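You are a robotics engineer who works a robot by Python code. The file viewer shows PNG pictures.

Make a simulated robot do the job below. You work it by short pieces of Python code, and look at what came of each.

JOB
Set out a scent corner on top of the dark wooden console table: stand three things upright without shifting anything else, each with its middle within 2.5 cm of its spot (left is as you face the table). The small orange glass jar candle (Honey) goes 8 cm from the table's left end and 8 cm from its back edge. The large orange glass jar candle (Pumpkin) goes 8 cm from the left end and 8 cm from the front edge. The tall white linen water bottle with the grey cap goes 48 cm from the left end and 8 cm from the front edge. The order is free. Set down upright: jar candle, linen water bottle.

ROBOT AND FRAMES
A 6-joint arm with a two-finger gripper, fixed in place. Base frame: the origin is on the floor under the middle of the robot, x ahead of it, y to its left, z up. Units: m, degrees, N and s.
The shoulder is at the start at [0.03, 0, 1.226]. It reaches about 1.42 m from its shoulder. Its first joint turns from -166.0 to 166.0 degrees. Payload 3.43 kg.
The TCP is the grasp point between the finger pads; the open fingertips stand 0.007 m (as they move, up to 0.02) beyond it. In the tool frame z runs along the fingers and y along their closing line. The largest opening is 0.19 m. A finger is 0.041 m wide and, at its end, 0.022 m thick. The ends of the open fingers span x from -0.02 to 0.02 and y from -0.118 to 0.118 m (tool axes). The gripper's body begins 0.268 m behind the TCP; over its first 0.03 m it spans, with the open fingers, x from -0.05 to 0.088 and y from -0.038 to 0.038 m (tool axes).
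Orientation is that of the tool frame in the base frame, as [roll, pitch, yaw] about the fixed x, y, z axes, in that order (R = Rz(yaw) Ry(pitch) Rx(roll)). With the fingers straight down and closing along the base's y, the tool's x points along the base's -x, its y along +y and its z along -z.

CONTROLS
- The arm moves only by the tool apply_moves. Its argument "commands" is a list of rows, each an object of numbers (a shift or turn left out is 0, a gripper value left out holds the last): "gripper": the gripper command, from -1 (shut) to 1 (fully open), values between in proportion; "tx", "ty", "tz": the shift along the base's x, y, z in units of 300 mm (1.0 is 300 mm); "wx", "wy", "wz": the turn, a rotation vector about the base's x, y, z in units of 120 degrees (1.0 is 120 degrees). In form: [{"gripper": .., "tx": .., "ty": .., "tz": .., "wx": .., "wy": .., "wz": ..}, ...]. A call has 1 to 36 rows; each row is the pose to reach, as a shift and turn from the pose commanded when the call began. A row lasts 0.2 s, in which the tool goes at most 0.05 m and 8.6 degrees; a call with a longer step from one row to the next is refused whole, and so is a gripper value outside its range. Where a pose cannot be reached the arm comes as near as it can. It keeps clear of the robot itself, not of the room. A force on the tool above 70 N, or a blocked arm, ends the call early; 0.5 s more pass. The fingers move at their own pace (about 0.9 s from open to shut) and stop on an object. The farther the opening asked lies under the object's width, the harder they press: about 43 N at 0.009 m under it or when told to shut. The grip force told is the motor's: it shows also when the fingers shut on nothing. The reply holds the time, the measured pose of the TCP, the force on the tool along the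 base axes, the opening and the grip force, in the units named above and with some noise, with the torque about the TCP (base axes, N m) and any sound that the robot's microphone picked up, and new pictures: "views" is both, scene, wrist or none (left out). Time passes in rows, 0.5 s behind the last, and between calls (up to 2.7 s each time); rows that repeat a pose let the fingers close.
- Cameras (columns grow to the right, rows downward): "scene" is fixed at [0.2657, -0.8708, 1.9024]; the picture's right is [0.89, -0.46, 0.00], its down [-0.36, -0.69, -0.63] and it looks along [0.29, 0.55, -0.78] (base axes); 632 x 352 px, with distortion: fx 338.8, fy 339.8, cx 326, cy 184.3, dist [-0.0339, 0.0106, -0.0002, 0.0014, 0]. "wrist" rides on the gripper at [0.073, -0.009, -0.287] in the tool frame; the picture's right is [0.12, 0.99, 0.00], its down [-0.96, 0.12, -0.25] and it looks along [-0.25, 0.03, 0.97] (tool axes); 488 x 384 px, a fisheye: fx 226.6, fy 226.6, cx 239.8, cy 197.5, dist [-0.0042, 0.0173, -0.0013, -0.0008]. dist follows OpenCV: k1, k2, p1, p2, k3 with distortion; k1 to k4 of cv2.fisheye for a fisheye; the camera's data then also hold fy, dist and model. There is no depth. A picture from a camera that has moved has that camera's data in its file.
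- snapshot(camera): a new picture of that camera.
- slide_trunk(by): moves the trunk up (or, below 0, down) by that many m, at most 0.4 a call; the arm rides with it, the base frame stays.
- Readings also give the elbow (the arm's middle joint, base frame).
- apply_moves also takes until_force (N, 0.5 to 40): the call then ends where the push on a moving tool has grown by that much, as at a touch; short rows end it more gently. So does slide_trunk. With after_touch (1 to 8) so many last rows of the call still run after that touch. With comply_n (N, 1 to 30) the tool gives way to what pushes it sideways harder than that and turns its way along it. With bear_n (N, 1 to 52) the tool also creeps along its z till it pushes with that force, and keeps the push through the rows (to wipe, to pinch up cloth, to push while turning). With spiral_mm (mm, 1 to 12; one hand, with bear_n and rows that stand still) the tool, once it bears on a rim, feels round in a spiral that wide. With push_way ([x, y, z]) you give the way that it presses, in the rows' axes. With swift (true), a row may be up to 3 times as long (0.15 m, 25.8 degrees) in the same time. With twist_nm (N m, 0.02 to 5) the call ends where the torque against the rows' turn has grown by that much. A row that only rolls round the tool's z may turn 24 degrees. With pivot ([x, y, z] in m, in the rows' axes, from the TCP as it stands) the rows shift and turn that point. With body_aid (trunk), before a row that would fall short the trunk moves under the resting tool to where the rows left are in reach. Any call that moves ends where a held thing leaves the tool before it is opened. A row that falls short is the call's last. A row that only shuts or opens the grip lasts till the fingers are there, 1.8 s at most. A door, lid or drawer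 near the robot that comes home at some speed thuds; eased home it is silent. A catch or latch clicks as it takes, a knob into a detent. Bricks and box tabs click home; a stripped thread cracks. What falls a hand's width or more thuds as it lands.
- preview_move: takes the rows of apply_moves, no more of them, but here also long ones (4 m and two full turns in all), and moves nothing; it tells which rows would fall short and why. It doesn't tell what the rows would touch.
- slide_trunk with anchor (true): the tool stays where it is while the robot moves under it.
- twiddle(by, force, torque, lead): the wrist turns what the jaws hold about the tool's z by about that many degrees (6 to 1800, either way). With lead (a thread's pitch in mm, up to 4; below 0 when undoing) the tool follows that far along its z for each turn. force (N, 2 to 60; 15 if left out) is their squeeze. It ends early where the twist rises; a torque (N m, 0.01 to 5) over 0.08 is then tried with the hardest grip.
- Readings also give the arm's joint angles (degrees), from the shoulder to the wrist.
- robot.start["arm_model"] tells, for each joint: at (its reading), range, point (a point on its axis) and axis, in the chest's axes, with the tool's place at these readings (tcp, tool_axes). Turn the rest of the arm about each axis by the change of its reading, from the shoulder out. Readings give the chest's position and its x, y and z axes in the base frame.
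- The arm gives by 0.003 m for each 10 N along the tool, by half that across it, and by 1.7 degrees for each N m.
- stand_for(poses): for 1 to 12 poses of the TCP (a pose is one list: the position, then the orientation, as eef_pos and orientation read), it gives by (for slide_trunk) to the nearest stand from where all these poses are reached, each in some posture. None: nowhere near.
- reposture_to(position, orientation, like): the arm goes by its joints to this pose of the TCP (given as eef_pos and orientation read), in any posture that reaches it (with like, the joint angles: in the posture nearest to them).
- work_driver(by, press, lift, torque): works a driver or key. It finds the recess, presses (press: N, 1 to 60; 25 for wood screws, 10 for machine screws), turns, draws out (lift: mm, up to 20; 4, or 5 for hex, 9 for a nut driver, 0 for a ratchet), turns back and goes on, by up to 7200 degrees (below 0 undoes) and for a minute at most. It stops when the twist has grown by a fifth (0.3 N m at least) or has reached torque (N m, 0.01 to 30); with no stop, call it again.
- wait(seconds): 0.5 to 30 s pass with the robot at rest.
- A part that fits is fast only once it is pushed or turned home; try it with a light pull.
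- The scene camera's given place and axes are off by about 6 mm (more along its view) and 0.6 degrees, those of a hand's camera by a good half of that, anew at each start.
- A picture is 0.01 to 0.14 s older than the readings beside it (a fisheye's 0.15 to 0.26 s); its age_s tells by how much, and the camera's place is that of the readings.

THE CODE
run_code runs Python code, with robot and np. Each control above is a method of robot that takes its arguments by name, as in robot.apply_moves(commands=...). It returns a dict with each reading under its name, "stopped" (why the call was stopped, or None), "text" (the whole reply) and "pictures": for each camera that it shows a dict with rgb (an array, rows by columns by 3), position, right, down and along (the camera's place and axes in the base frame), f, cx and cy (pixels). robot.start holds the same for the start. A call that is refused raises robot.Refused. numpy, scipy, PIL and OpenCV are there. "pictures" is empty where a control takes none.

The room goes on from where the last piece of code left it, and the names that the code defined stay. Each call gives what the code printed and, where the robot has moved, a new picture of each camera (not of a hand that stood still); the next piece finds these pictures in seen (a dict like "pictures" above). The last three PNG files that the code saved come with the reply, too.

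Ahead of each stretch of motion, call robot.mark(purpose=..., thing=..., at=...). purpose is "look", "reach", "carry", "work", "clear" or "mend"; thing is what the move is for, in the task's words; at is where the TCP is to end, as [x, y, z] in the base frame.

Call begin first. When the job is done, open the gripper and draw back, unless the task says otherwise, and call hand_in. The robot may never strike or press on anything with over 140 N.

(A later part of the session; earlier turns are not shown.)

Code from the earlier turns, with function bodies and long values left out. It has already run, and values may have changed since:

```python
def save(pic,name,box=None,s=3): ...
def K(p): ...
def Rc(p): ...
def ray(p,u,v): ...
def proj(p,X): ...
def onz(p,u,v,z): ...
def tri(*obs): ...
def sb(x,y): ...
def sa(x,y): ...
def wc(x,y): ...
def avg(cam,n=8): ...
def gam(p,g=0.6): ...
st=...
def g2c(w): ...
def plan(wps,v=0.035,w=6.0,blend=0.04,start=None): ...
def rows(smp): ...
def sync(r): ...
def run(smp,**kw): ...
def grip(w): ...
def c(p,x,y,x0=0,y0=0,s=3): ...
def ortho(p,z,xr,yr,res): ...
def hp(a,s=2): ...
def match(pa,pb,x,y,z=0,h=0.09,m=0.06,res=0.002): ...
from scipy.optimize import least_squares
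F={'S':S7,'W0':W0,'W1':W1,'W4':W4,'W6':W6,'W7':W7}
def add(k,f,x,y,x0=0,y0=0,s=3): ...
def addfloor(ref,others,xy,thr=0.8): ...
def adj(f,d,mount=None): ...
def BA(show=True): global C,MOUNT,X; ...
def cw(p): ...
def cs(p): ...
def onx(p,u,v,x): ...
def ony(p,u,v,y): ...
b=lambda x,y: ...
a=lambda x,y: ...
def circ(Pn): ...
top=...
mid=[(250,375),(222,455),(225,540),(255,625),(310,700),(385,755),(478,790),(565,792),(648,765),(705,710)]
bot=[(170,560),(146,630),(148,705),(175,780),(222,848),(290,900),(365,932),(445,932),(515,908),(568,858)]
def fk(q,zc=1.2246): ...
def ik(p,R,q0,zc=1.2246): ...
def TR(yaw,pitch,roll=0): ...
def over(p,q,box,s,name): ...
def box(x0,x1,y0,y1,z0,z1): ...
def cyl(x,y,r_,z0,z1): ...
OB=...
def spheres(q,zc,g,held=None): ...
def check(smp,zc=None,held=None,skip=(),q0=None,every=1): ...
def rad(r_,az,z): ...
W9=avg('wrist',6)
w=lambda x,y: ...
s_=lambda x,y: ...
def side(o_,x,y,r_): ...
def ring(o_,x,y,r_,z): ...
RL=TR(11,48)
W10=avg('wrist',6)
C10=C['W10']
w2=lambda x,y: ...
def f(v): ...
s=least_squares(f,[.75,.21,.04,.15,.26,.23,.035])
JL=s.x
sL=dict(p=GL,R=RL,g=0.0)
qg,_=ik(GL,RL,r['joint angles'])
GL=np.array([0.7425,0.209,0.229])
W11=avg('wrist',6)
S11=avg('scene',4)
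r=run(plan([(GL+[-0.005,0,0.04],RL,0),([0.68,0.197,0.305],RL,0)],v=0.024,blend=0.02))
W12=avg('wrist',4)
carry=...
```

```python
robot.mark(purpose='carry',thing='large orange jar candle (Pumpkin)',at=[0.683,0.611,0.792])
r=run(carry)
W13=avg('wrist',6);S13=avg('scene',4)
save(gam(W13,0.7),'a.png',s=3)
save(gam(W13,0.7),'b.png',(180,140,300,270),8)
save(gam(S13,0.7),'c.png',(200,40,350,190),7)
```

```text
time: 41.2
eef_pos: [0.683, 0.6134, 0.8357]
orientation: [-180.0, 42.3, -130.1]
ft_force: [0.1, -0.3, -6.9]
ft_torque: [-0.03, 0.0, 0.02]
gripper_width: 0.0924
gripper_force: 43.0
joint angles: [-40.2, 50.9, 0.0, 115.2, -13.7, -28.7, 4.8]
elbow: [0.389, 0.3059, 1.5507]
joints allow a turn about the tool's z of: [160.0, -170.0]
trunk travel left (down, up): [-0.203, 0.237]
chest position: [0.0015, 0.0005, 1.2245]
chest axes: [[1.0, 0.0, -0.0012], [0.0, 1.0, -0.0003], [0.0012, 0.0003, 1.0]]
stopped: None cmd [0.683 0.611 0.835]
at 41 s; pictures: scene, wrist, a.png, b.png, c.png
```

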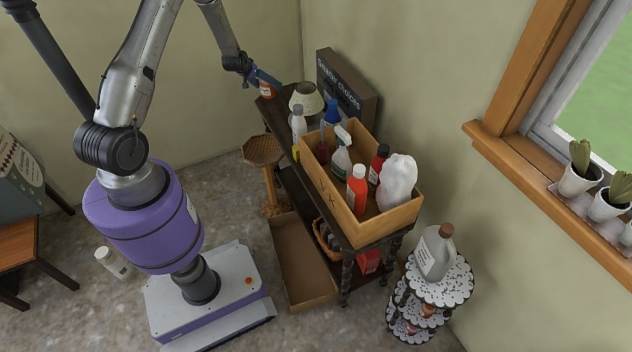

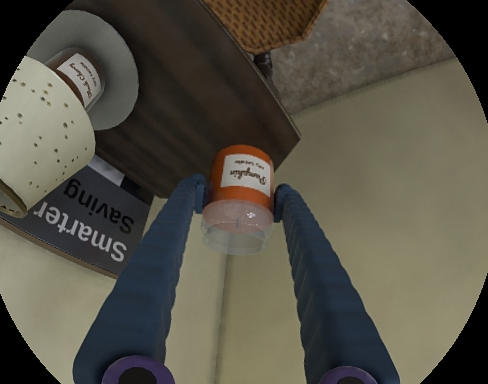

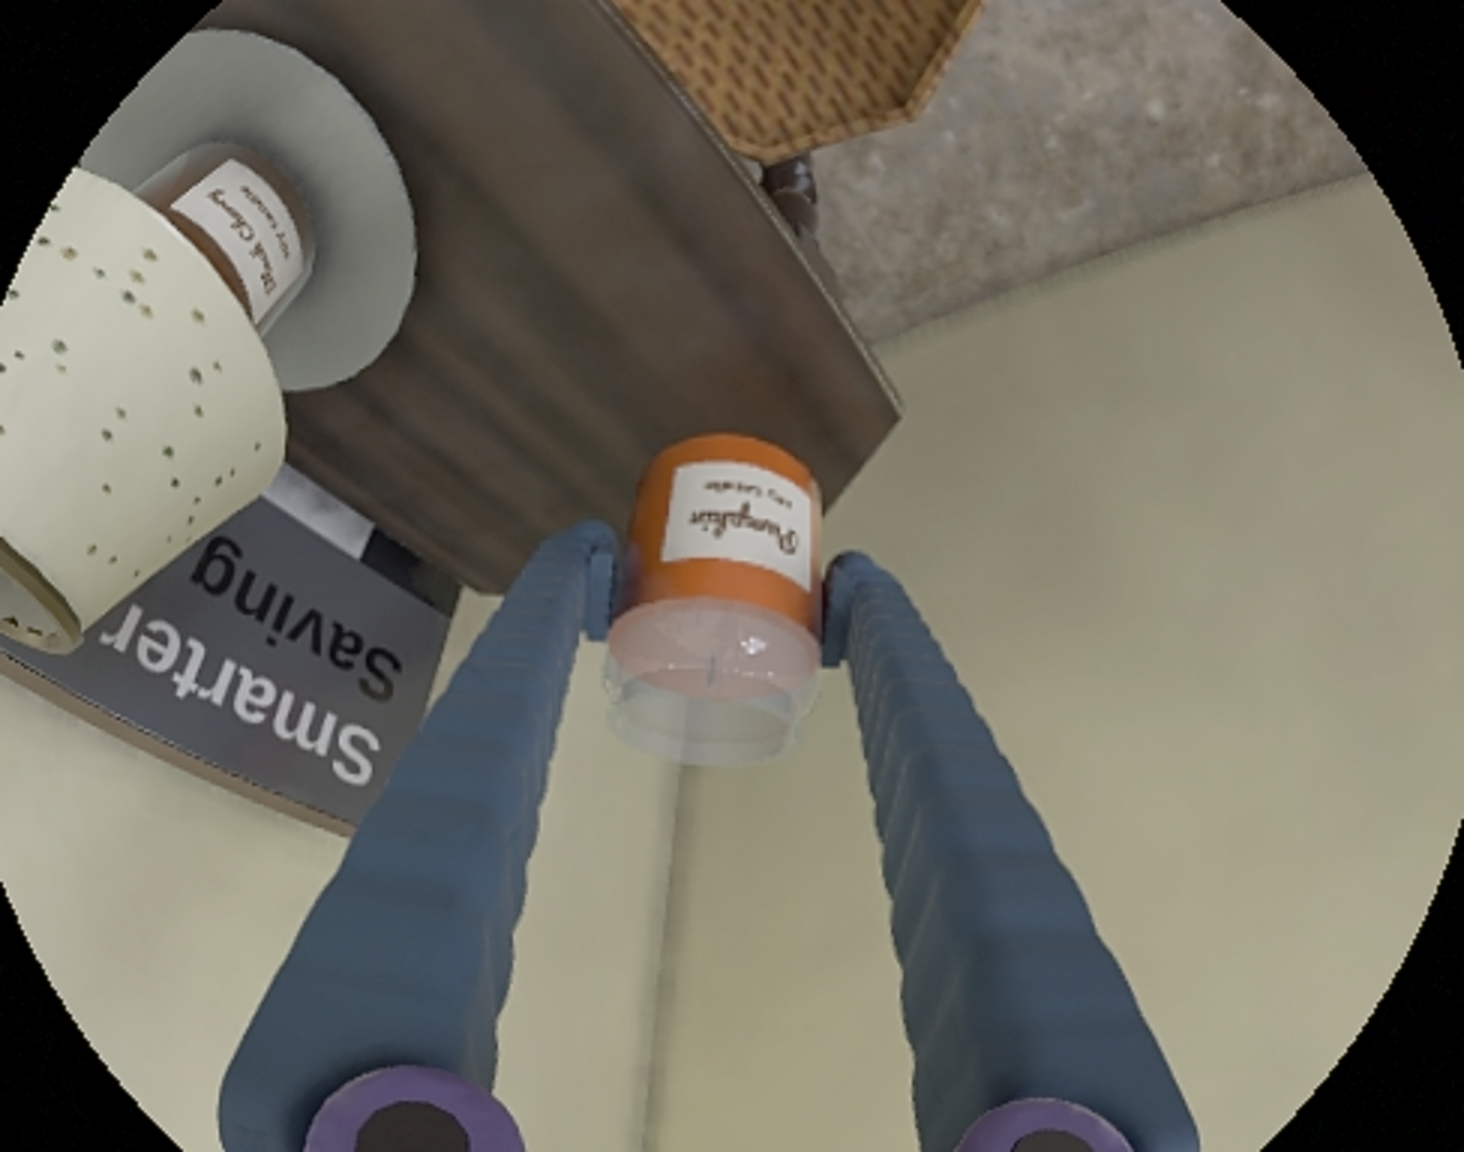

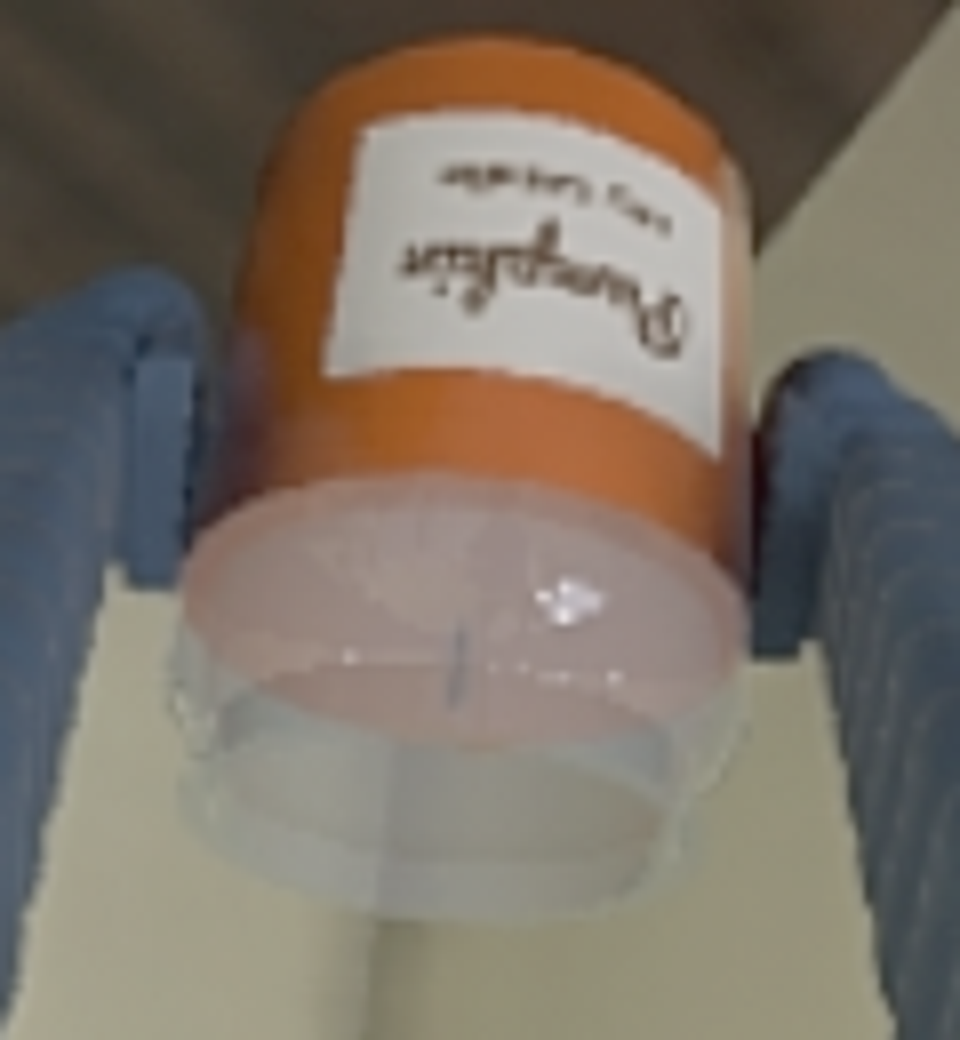

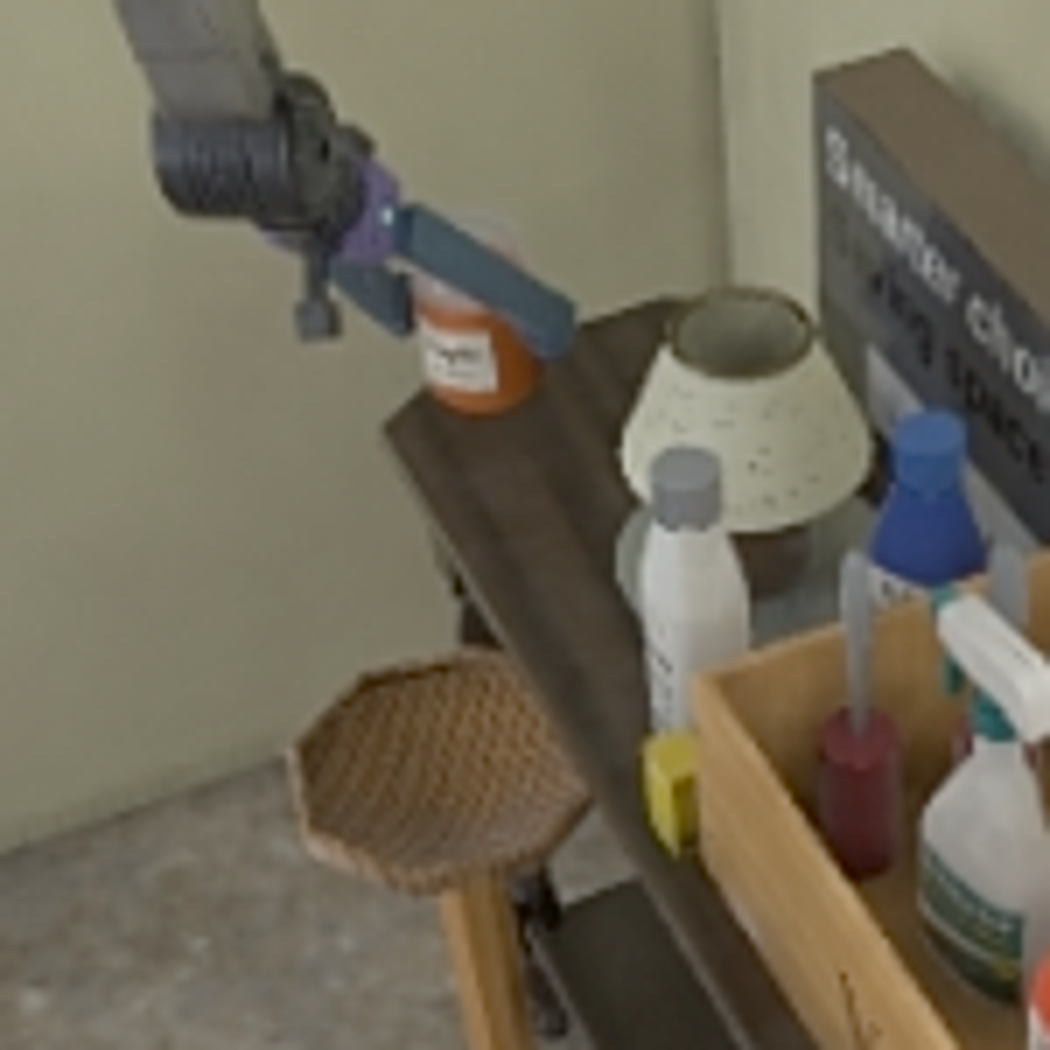

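```python
F['W13']=W13
add('tableFL','W13',902,417);add('tableBL','W13',478,593)
F['W11']=W11
add('lab0','W11',360,130,180,140,8);add('lab1','W11',325,381,180,140,8);add('lab2','W11',720,461,180,140,8)
BA(False);CS=C['S']
print({k:X[k] for k in('tableFL','tableFL2','tableBL','tableBL2','tableFR','lab0','lab1','lab2')})
zt=X['tableFL'][2]
for q in [(902,417),(824,513),(478,593),(300,470),(600,2),(780,235)]: print(onz(*c(C['W13'],*q),zt))
for q in [(1218,503),(1239,592),(1181,775),(1118,838),(700,408)]: print('W8',onz(*c(C['W8'],*q),zt))
print('wick',[onz(*c(C['W13'],460,622,180,140,8),0.8357+0.027+d) for d in(-.005,0,.005)])
print('wax circle',[ (d,circ([onz(*c(C['W13'],*u,180,140,8),0.8357+d) for u in [(182,580),(260,495),(460,470),(650,520),(748,640),(660,725),(470,750),(280,690)]])) for d in (0.02,0.025,0.03,0.035)])
```

```text
mount [-0.0016 -0.0025 -0.0013] [-0.5291 -0.121   0.0065] scene [-0.0003  0.0113 -0.0056] [-0.1355 -0.0307 -0.6879]
{'tableFL': array([0.6052, 0.6428, 0.7345]), 'tableFL2': array([0.6821, 0.696 , 0.735 ]), 'tableBL': array([0.9453, 0.6398, 0.7397]), 'tableBL2': array([0.8691, 0.6904, 0.7409]), 'tableFR': array([ 0.6044, -0.3745,  0.731 ]), 'lab0': array([0.7122, 0.1777, 0.1908]), 'lab1': array([0.7174, 0.1792, 0.2376]), 'lab2': array([0.7158, 0.2413, 0.2363])}
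[0.6049 0.6425 0.7345]
[0.677  0.6913 0.7345]
[0.9533 0.6438 0.7345]
[0.9503 0.4727 0.7345]
[0.6032 0.4048 0.7345]
[0.6053 0.5239 0.7345]
W8 [0.6059 0.643  0.7345]
W8 [0.6819 0.6966 0.7345]
W8 [0.8741 0.6962 0.7345]
W8 [0.9482 0.6438 0.7345]
W8 [0.6055 0.182  0.7345]
wick [array([0.696 , 0.6216, 0.8577]), array([0.6901, 0.6141, 0.8627]), array([0.6842, 0.6067, 0.8677])]
wax circle [(0.02, array([0.6987, 0.6269, 0.0483])), (0.025, array([0.6928, 0.6193, 0.0466])), (0.03, array([0.6869, 0.6118, 0.0449])), (0.035, array([0.681 , 0.6042, 0.0432]))]
at 41 s; pictures: none, as the robot has not moved
```

```python
R_=st['R']
robot.mark(purpose='carry',thing='large orange jar candle (Pumpkin)',at=[0.684,0.614,0.794])
r=run([(np.array([0.6835,0.612,z]),R_,0.0) for z in list(np.arange(0.830,0.806,-0.005))+list(np.arange(0.806,0.775,-0.003))],until_force=6)
W14=avg('wrist',4);S14=avg('scene',4)
save(gam(W14,0.7),'b.png',(160,110,340,270),6)
save(gam(S14,0.7),'c.png',(200,40,350,190),7)
```

```text
time: 44.0
eef_pos: [0.6825, 0.6131, 0.7989]
orientation: [-180.0, 42.2, -130.1]
ft_force: [0.3, 0.6, -7.0]
ft_torque: [0.04, 0.01, 0.02]
gripper_width: 0.0924
gripper_force: 42.4
joint angles: [-40.2, 54.5, 0.0, 114.2, -12.6, -31.2, 3.6]
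elbow: [0.4078, 0.3202, 1.517]
joints allow a turn about the tool's z of: [170.0, -170.0]
trunk travel left (down, up): [-0.203, 0.237]
chest position: [0.0015, 0.0005, 1.2245]
chest axes: [[1.0, 0.0, -0.0012], [0.0, 1.0, -0.0003], [0.0012, 0.0003, 1.0]]
stopped in row 11: the force on the tool changed by as much as was asked; the commanded pose now lies on the row's line, as far along as the tool got
stopped: stopped in row 11: the force on the tool changed by as much as was asked; the commanded pose now lies on the row's line, as far along as the tool got cmd [0.6825 0.6131 0.7989]
at 44 s; pictures: scene, wrist, b.png, c.png
```

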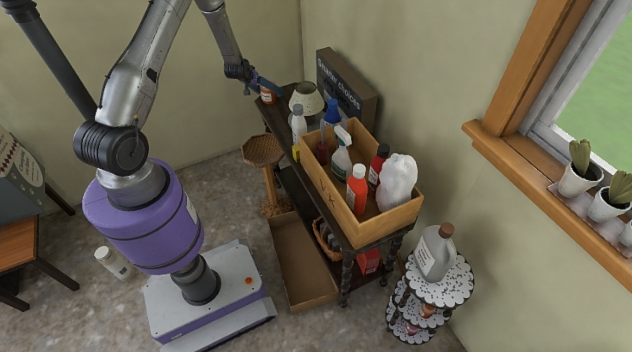

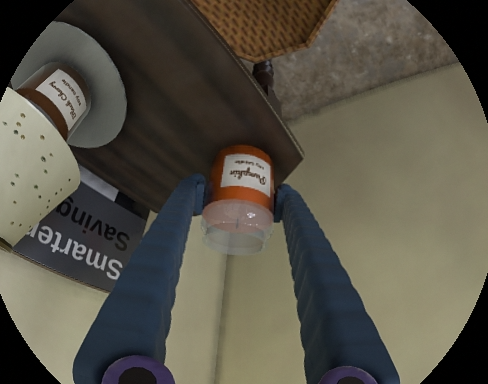

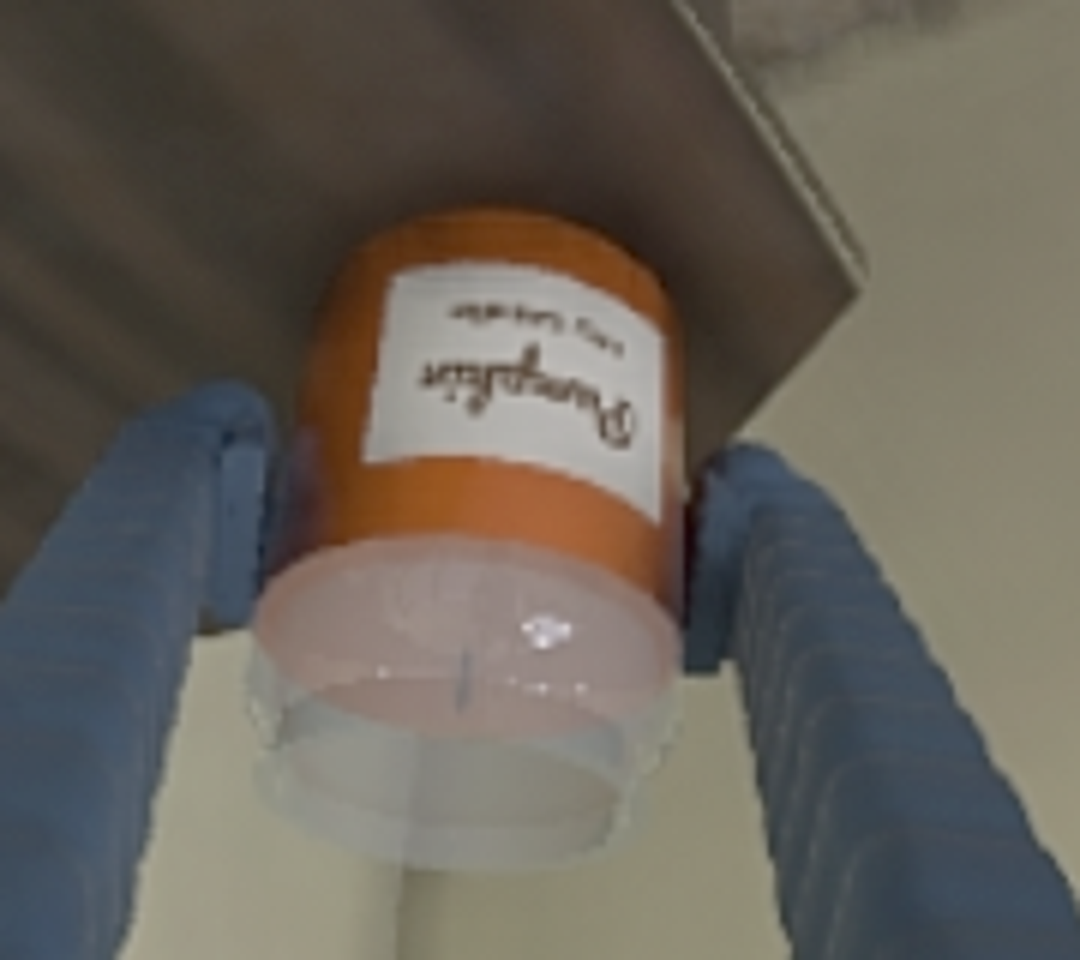

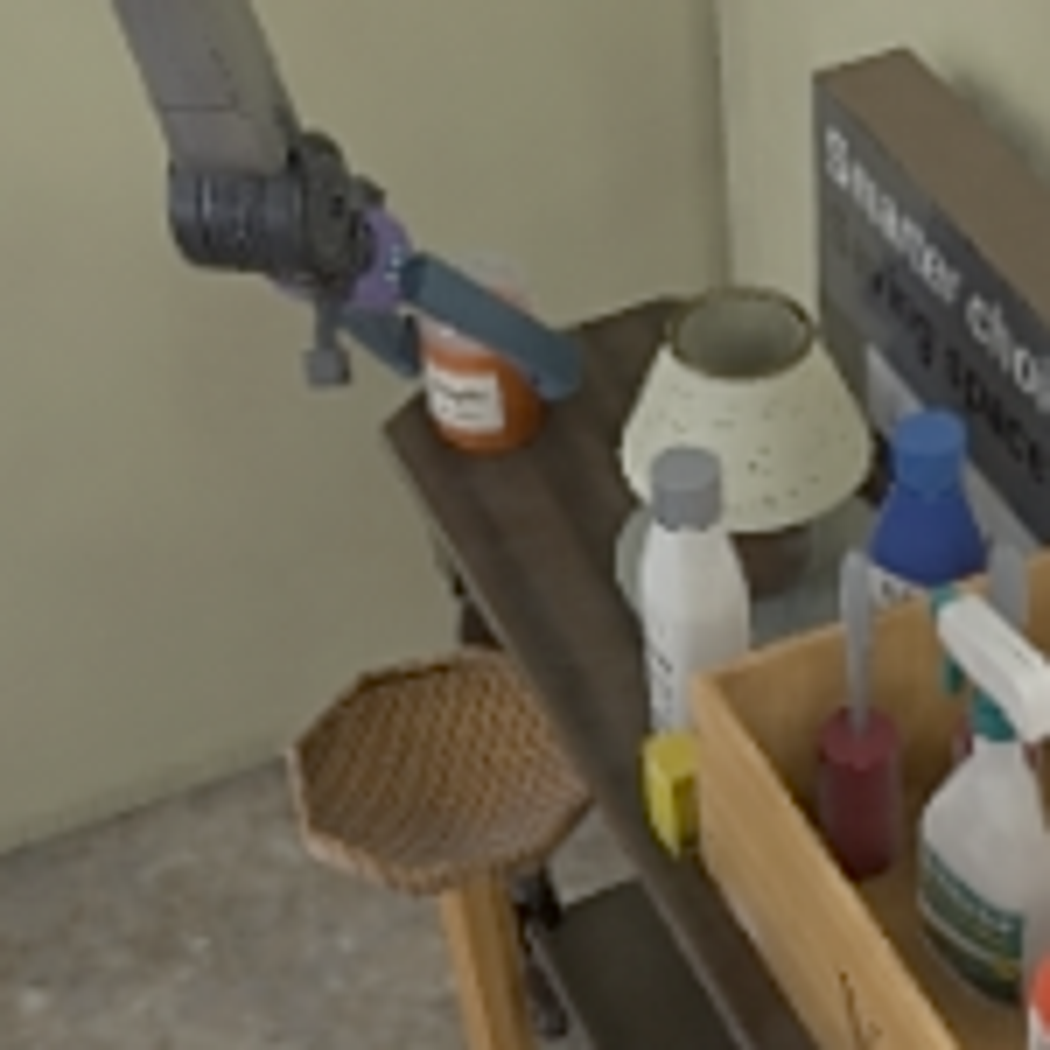

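```python
for nm,q,zs in(('top',top,(0.64,0.66,0.68)),('mid',mid,(0.38,0.4,0.42)),('bot',bot,(0.11,0.13,0.15))):
    for z in zs: print(nm,z,circ([onz(*a(*u),z) for u in q]))
for z in (0.64,0.66,0.68): print('W4 top',z,circ([onz(*c(C['W4'],*u),z) for u in [(380,620),(384,588),(400,560),(424,538),(456,527),(487,527),(520,540),(546,562),(566,592)]]))
z=0.395
print('post1',onz(*a(288,583),z),'post2',onz(*a(682,668),z),'jar base',onz(*a(500,663),z),'edges',onz(*a(448,655),z),onz(*a(500,706),z),onz(*a(550,675),z))
save(gam(avg('scene',12),0.7),'a.png',(405,290,455,330),20)
save(gam(W9,0.6),'b.png',(0,90,80,240),8)
```

```text
top 0.64 [ 0.9185 -0.592   0.1327]
top 0.66 [ 0.908  -0.5966  0.1306]
top 0.68 [ 0.8975 -0.6012  0.1285]
mid 0.38 [ 0.9161 -0.5938  0.1328]
mid 0.4 [ 0.9075 -0.5976  0.131 ]
mid 0.42 [ 0.8988 -0.6014  0.1293]
bot 0.11 [ 0.9187 -0.5932  0.1333]
bot 0.13 [ 0.9114 -0.5964  0.1318]
bot 0.15 [ 0.904  -0.5996  0.1303]
W4 top 0.64 [ 0.9133 -0.6053  0.1309]
W4 top 0.66 [ 0.9058 -0.5981  0.1274]
W4 top 0.68 [ 0.8982 -0.5909  0.1239]
post1 [ 0.805  -0.5772  0.395 ] post2 [ 0.9526 -0.7     0.395 ] jar base [ 0.8748 -0.6571  0.395 ] edges [ 0.8545 -0.6423  0.395 ] [ 0.8622 -0.6737  0.395 ] [ 0.893 -0.673  0.395]
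at 44 s; pictures: a.png, b.png
```

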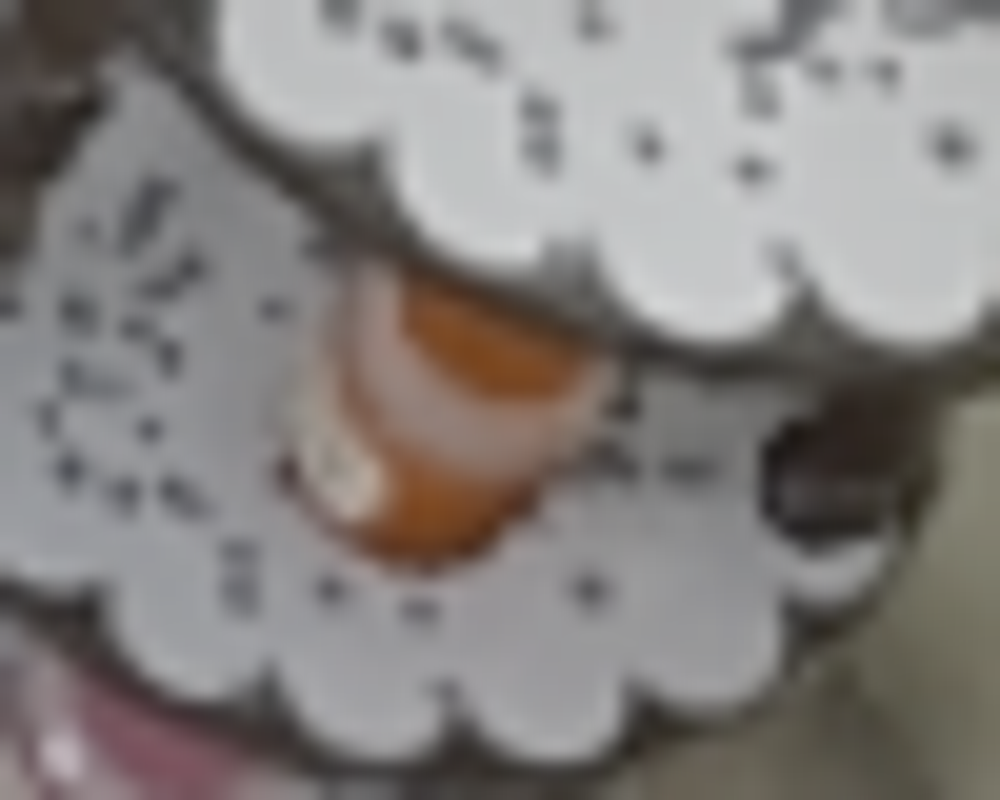

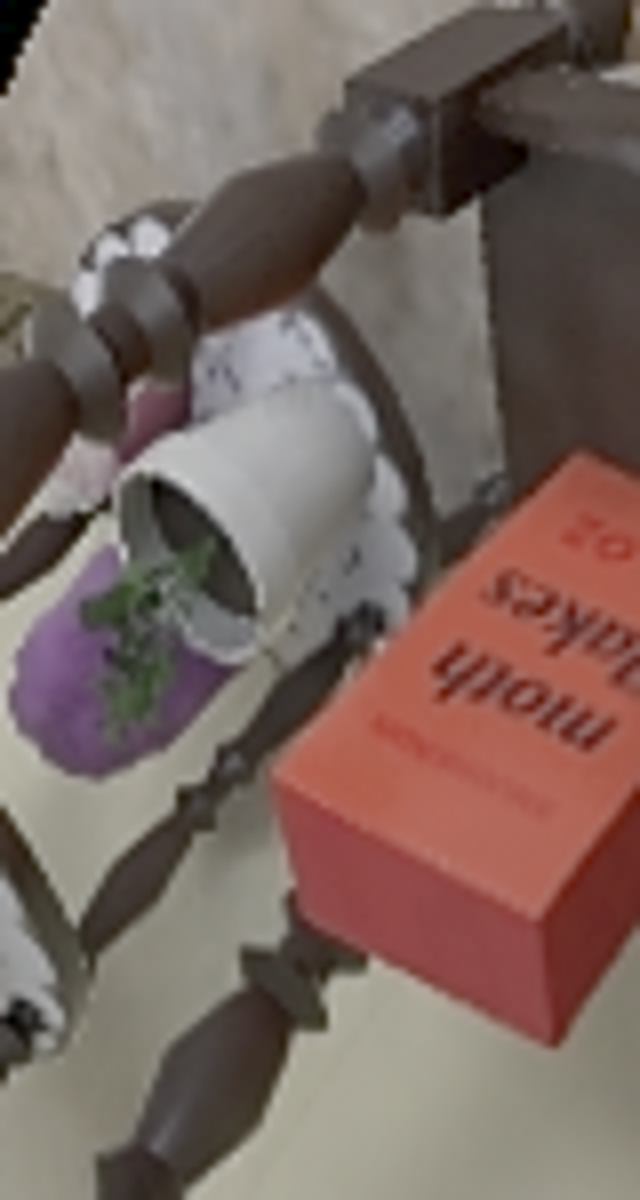

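```python
print('washer handle',tri(c(C['W0'],305,482),c(C['W7'],68,458),c(C['W6'],321,442)),'corner',tri(c(C['W0'],459,168),c(C['W7'],240,190),c(C['W6'],456,172)))
OB.update(top=box(.604,.95,-.43,.697,.69,.736),tier3=cyl(.907,-.597,.135,.638,.662),tier2=cyl(.907,-.597,.135,.378,.402),post1=cyl(.803,-.576,.017,0,.65),post2=cyl(.95,-.70,.017,0,.65),pumpkin=cyl(.685,.613,.047,.73,.865),washer=box(.1,.95,-1.7,-.93,0,.95))
GS=np.array([0.877,-0.651,0.438]);RS=TR(15,43);zs=RS.as_matrix()[:,2]
A0=GS-0.30*zs
s0=dict(st);s0['g']=0.125;zl=st['R'].as_matrix()[:,2]
wps=[(st['p']-0.12*zl,TR(50,48),0.125),([0.53,0.38,0.93],TR(70,48),0.11),([0.52,0.05,0.93],TR(62,47),0.10),([0.53,-0.36,0.90],TR(33,45),0.09),([0.57,-0.60,0.86],TR(19,43),0.085),(A0+[0,0,0.19],RS,0.085)]
out=plan(wps,v=0.047,w=7,blend=0.06,start=s0)
q=check(out,every=2);print(len(out),robot.preview_move(commands=rows(out))['text'])
ap=plan([(GS,RS,0.085)],start=dict(p=A0,R=RS,g=0.085))
qS=check(ap,zc=1.2246-0.19,q0=q,skip=('chest',))
print(robot.stand_for(poses=[list(map(float,np.r_[GS,RS.as_euler('xyz',degrees=True)]))])['text'])
```

```text
washer handle (array([ 0.7163, -0.9445,  0.5324]), [0.0004, 0.0021, 0.0019]) corner (array([ 0.1191, -0.9913,  0.0286]), [0.0028, 0.0053, 0.0028])
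0 [0.676 0.605 0.81 ] [-40.  53. 116. -13. -31.   4.]  [(0.01, 'pumpkin', 'finger'), (0.051, 'top', 'finger')]
2 [0.643 0.565 0.864] [-39.  46. 124. -15. -33.   4.]  [(0.03, 'pumpkin', 'finger'), (0.09, 'lamp', 'finger')]
4 [0.6   0.499 0.901] [-33.  40. 134. -26. -36.   4.]  [(0.073, 'lamp', 'finger'), (0.094, 'pumpkin', 'finger')]
6 [0.555 0.422 0.919] [-23.  37. 141. -44. -40.   3.]  [(0.087, 'lamp', 'finger'), (0.103, 'lamp2', 'finger')]
8 [0.53  0.339 0.93 ] [-11.  35. 145. -57. -42.  -0.]  [(0.085, 'bottle', 'finger'), (0.101, 'cap', 'finger')]
10 [0.526 0.248 0.93 ] [  1.  35. 148. -65. -44.  -4.] LIMIT [(0.047, 'bottle', 'finger'), (0.063, 'cap', 'finger')]
11 [0.525 0.202 0.93 ] [  8.  35. 148. -70. -44.  -5.] LIMIT [(0.049, 'bottle', 'finger'), (0.066, 'cap', 'finger')]
12 [0.523 0.157 0.93 ] [ 15.  35. 148. -76. -43.  -5.] LIMIT [(0.057, 'crate', 'finger'), (0.07, 'bottle', 'finger')]
13 [0.522 0.111 0.93 ] [ 21.  35. 147. -82. -43.  -4.] LIMIT [(0.052, 'crate', 'finger'), (0.086, 'stuff', 'finger')]
14 [0.521 0.066 0.929] [ 27.  36. 146. -88. -43.  -2.]  [(0.053, 'crate', 'finger'), (0.088, 'stuff', 'finger')]
16 [ 0.522 -0.025  0.925] [ 38.  37. 143. -95. -43.   1.]  [(0.054, 'crate', 'finger'), (0.09, 'stuff', 'finger')]
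18 [ 0.524 -0.116  0.918] [  47.   38.  138. -101.  -44.    4.]  [(0.053, 'crate', 'finger'), (0.091, 'stuff', 'finger')]
20 [ 0.526 -0.207  0.911] [  55.   40.  133. -105.  -46.    9.]  [(0.054, 'crate', 'finger'), (0.093, 'stuff', 'finger')]
22 [ 0.528 -0.298  0.905] [  61.   43.  126. -108.  -47.   14.]  [(0.056, 'crate', 'finger'), (0.096, 'stuff', 'finger')]
24 [ 0.535 -0.388  0.895] [  65.   46.  119. -110.  -49.   20.]  [(0.062, 'crate', 'finger'), (0.101, 'stuff', 'finger')]
26 [ 0.549 -0.476  0.881] [  68.   50.  110. -112.  -50.   27.]  [(0.096, 'crate', 'finger'), (0.136, 'stuff', 'finger')]
28 [ 0.566 -0.564  0.866] [  69.   55.   99. -113.  -52.   34.]  [(0.129, 'crate', 'finger'), (0.146, 'top', 'finger')]
30 [ 0.606 -0.641  0.85 ] [  69.   60.   87. -114.  -53.   42.]  [(0.177, 'washer', 'cam'), (0.179, 'top', 'finger')]
32 [ 0.655 -0.697  0.835] [  67.   65.   75. -116.  -54.   51.]  [(0.128, 'washer', 'cam'), (0.15, 'jug', 'finger')]
33 [ 0.665 -0.708  0.833] [  67.   67.   72. -117.  -54.   53.]  [(0.118, 'washer', 'cam'), (0.144, 'jug', 'finger')]
34 would fall short: row 11, 12, 13 (row 11: joint 3 at its end (1 is at the shoulder); short by 0.023 m and 1.0 degrees; another posture of the arm reaches the last pose; with body_aid the robot looks for a place from which the rows are in reach)
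0 [ 0.673 -0.706  0.635] [  66.   67.   72. -116.  -54.   53.]  [(0.085, 'washer', 'wrist'), (0.096, 'tier3', 'finger')]
1 [ 0.689 -0.701  0.62 ] [  65.   69.   71. -116.  -53.   53.]  [(0.081, 'tier3', 'finger'), (0.089, 'washer', 'wrist')]
2 [ 0.712 -0.695  0.597] [  63.   71.   69. -115.  -52.   54.]  [(0.065, 'tier3', 'finger'), (0.085, 'post1', 'finger')]
3 [ 0.736 -0.689  0.574] [  62.   73.   66. -114.  -51.   54.]  [(0.062, 'post1', 'finger'), (0.062, 'tier3', 'finger')]
4 [ 0.759 -0.683  0.552] [  60.   76.   64. -113.  -50.   55.]  [(0.041, 'post1', 'finger'), (0.062, 'tier3', 'finger')]
5 [ 0.783 -0.676  0.529] [  59.   78.   61. -113.  -49.   56.]  [(0.022, 'post1', 'finger'), (0.062, 'tier3', 'finger')]
6 [ 0.806 -0.67   0.506] [  57.   81.   57. -113.  -49.   58.]  [(0.01, 'post1', 'finger'), (0.062, 'tier3', 'finger')]
7 [ 0.83  -0.664  0.483] [  56.   84.   53. -113.  -48.   60.]  [(0.009, 'post1', 'finger'), (0.058, 'tier2', 'finger')]
8 [ 0.853 -0.657  0.461] [  54.   87.   48. -114.  -48.   62.]  [(0.012, 'post1', 'finger'), (0.035, 'tier2', 'finger')]
9 [ 0.869 -0.653  0.446] [  53.   90.   44. -114.  -48.   65.]  [(0.015, 'post1', 'finger'), (0.02, 'tier2', 'finger')]
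10 [ 0.877 -0.651  0.438] [  53.   91.   41. -115.  -48.   66.]  [(0.013, 'tier2', 'finger'), (0.015, 'post1', 'finger')]
by: None
at 44 s; pictures: scene, wrist
```

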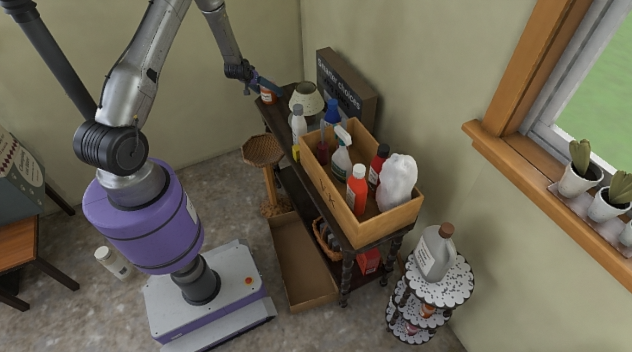

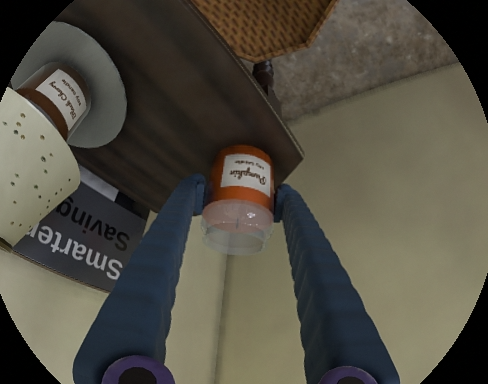

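```python
for yaw in (0,5,10,15,20,25):
    print(yaw,[(pit,robot.stand_for(poses=[list(map(float,np.r_[GS,TR(yaw,pit).as_euler('xyz',degrees=True)]))])['text']) for pit in (15,25,35,43,50,56)])
for yaw in (0,5,10,15,20,25):
    print(yaw,[round(float(np.linalg.norm(GS-0.415*TR(yaw,pit).as_matrix()[:,2]-[0.03,0,1.226-0.2])),3) for pit in (15,25,35,43,50,56)])
```

```text
0 [(15, 'by: -0.2'), (25, 'by: -0.2'), (35, 'by: -0.2'), (43, 'by: -0.2'), (50, 'by: -0.2'), (56, 'by: -0.2')]
5 [(15, 'by: -0.2'), (25, 'by: -0.2'), (35, 'by: -0.2'), (43, 'by: -0.2'), (50, 'by: -0.2'), (56, 'by: -0.2')]
10 [(15, 'by: None'), (25, 'by: -0.2'), (35, 'by: -0.2'), (43, 'by: -0.2'), (50, 'by: -0.2'), (56, 'by: None')]
15 [(15, 'by: None'), (25, 'by: None'), (35, 'by: None'), (43, 'by: None'), (50, 'by: None'), (56, 'by: None')]
20 [(15, 'by: None'), (25, 'by: None'), (35, 'by: None'), (43, 'by: None'), (50, 'by: None'), (56, 'by: None')]
25 [(15, 'by: None'), (25, 'by: None'), (35, 'by: None'), (43, 'by: None'), (50, 'by: None'), (56, 'by: None')]
0 [0.924, 0.903, 0.896, 0.901, 0.913, 0.928]
5 [0.95, 0.928, 0.919, 0.921, 0.93, 0.943]
10 [0.977, 0.954, 0.943, 0.943, 0.949, 0.959]
15 [1.006, 0.982, 0.968, 0.965, 0.969, 0.976]
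20 [1.036, 1.011, 0.995, 0.989, 0.99, 0.994]
25 [1.067, 1.04, 1.022, 1.014, 1.011, 1.013]
at 44 s; pictures: scene, wrist
```

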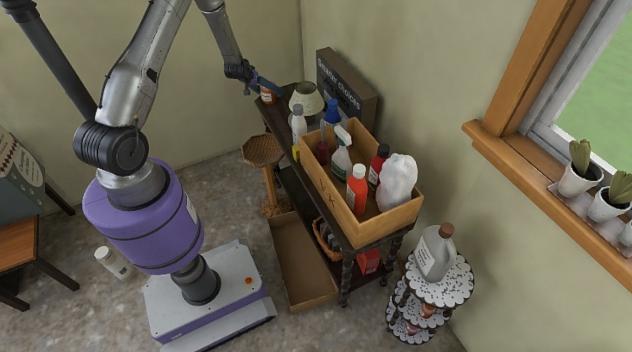

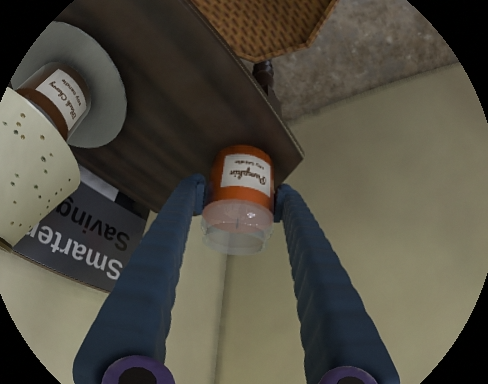

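```python
RS=TR(11,40);zs=RS.as_matrix()[:,2]
A0=GS-0.28*zs+[0,-0.015,0]
wps=[(st['p']-0.13*zl,TR(50,48),0.125),([0.565,0.37,1.01],TR(66,48),0.11),([0.565,0.03,1.04],TR(58,47),0.10),([0.555,-0.36,0.985],TR(30,44),0.09),([0.59,-0.58,0.90],TR(18,41),0.085),(A0+[0,0,0.2],TR(13,40),0.08)]
out=plan(wps,v=0.047,w=7,blend=0.06,start=s0)
q=check(out,every=2);print(len(out),robot.preview_move(commands=rows(out))['text'])
```

```text
0 [0.676 0.605 0.81 ] [-40.  53. 116. -13. -31.   4.]  [(0.011, 'pumpkin', 'finger'), (0.051, 'top', 'finger')]
2 [0.643 0.564 0.867] [-39.  46. 124. -14. -32.   4.]  [(0.031, 'pumpkin', 'finger'), (0.09, 'lamp', 'finger')]
4 [0.61  0.501 0.925] [-33.  38. 133. -26. -33.   6.]  [(0.072, 'lamp', 'finger'), (0.088, 'lamp2', 'finger')]
6 [0.584 0.426 0.974] [-24.  30. 138. -47. -33.  13.]  [(0.083, 'lamp2', 'finger'), (0.095, 'lamp', 'finger')]
8 [0.567 0.345 1.009] [-13.  25. 141. -68. -35.  19.]  [(0.091, 'cap', 'finger'), (0.1, 'bottle', 'finger')]
10 [0.565 0.253 1.02 ] [ -0.  23. 143. -78. -38.  20.]  [(0.049, 'cap', 'finger'), (0.08, 'bottle', 'finger')]
12 [0.565 0.16  1.028] [ 12.  22. 143. -90. -40.  22.]  [(0.055, 'stuff', 'finger'), (0.084, 'cap', 'finger')]
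14 [0.565 0.067 1.036] [  24.   22.  141. -101.  -44.   25.]  [(0.045, 'stuff', 'finger'), (0.11, 'crate', 'finger')]
16 [ 0.564 -0.025  1.032] [  35.   24.  138. -107.  -46.   25.]  [(0.049, 'stuff', 'finger'), (0.108, 'crate', 'finger')]
18 [ 0.561 -0.117  1.019] [  45.   27.  136. -109.  -47.   24.]  [(0.056, 'stuff', 'finger'), (0.098, 'crate', 'finger')]
20 [ 0.559 -0.21   1.006] [  53.   30.  131. -110.  -49.   24.]  [(0.063, 'stuff', 'finger'), (0.089, 'crate', 'finger')]
22 [ 0.557 -0.302  0.993] [  59.   34.  126. -111.  -50.   26.]  [(0.07, 'stuff', 'finger'), (0.082, 'crate', 'finger')]
24 [ 0.561 -0.392  0.972] [  64.   39.  119. -111.  -51.   29.]  [(0.079, 'crate', 'finger'), (0.083, 'stuff', 'finger')]
26 [ 0.574 -0.478  0.939] [  66.   46.  110. -110.  -52.   31.]  [(0.079, 'crate', 'finger'), (0.11, 'stuff', 'finger')]
28 [ 0.59  -0.563  0.905] [  68.   52.  100. -110.  -53.   35.]  [(0.114, 'crate', 'finger'), (0.141, 'stuff', 'finger')]
30 [ 0.624 -0.637  0.863] [  68.   60.   89. -110.  -53.   41.]  [(0.168, 'jug', 'finger'), (0.177, 'crate', 'finger')]
32 [ 0.659 -0.695  0.826] [  67.   67.   77. -111.  -54.   47.]  [(0.134, 'washer', 'cam'), (0.144, 'jug', 'finger')]
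33 [ 0.666 -0.707  0.818] [  67.   68.   74. -111.  -54.   48.]  [(0.124, 'washer', 'cam'), (0.141, 'jug', 'finger')]
34 every row is in reach
at 44 s; pictures: scene, wrist
```

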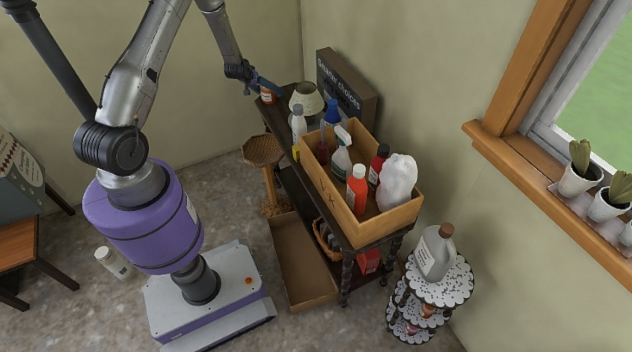

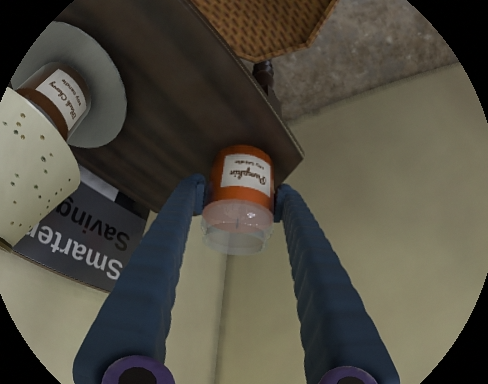

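```python
p=st['p']+[0,0,-0.002];R_=st['R']
robot.mark(purpose='clear',thing='large orange jar candle (Pumpkin)',at=(p-0.12*zl).tolist())
r=run([(p,R_,0.0),(p,R_,0.13)]+plan([(p-0.12*zl,TR(50,48),0.13)],start=dict(p=p,R=R_,g=0.13)))
W15=avg('wrist',4)
assert not r['stopped'] and r['gripper_width']>0.12
robot.mark(purpose='reach',thing='small orange jar candle (Honey)',at=GS.tolist())
out=plan(wps[1:],v=0.047,w=7,blend=0.06)
t=robot.preview_move(commands=rows(out))['text'];print(t);assert 'every row' in t
r=run(out)
W16=avg('wrist',6);S16=avg('scene',4)
save(gam(W15,0.7),'a.png',s=2)
save(gam(W16,0.7),'b.png',s=3)
```

```text
time: 46.2
eef_pos: [0.6312, 0.5506, 0.8831]
orientation: [-180.0, 42.3, -130.1]
ft_force: [-0.1, 1.2, -0.7]
ft_torque: [-0.01, -0.01, -0.02]
gripper_width: 0.13
gripper_force: 0.0
joint angles: [-38.7, 43.3, 0.0, 127.2, -13.9, -33.0, 3.3]
elbow: [0.3602, 0.2649, 1.61]
joints allow a turn about the tool's z of: [170.0, -170.0]
trunk travel left (down, up): [-0.203, 0.237]
chest position: [0.001, 0.0005, 1.2245]
chest axes: [[1.0, 0.0, -0.0008], [0.0, 1.0, -0.0003], [0.0008, 0.0003, 1.0]]
stopped: None cmd [0.6306 0.5514 0.8858]
every row is in reach
time: 53.4
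eef_pos: [0.6693, -0.7076, 0.8163]
orientation: [-179.9, 50.1, -166.8]
ft_force: [0.4, 0.2, 0.8]
ft_torque: [0.04, -0.01, 0.0]
gripper_width: 0.0799
gripper_force: 0.0
joint angles: [67.2, 68.2, 0.0, 74.0, -111.0, -54.2, 48.1]
elbow: [0.2403, -0.5019, 1.3964]
joints allow a turn about the tool's z of: [120.0, -220.0]
trunk travel left (down, up): [-0.203, 0.237]
chest position: [0.0008, -0.0, 1.2246]
chest axes: [[1.0, 0.0001, -0.0006], [-0.0001, 1.0, 0.0002], [0.0006, -0.0002, 1.0]]
stopped: None cmd [ 0.6664 -0.7069  0.818 ]
at 53 s; pictures: scene, wrist, a.png, b.png
```

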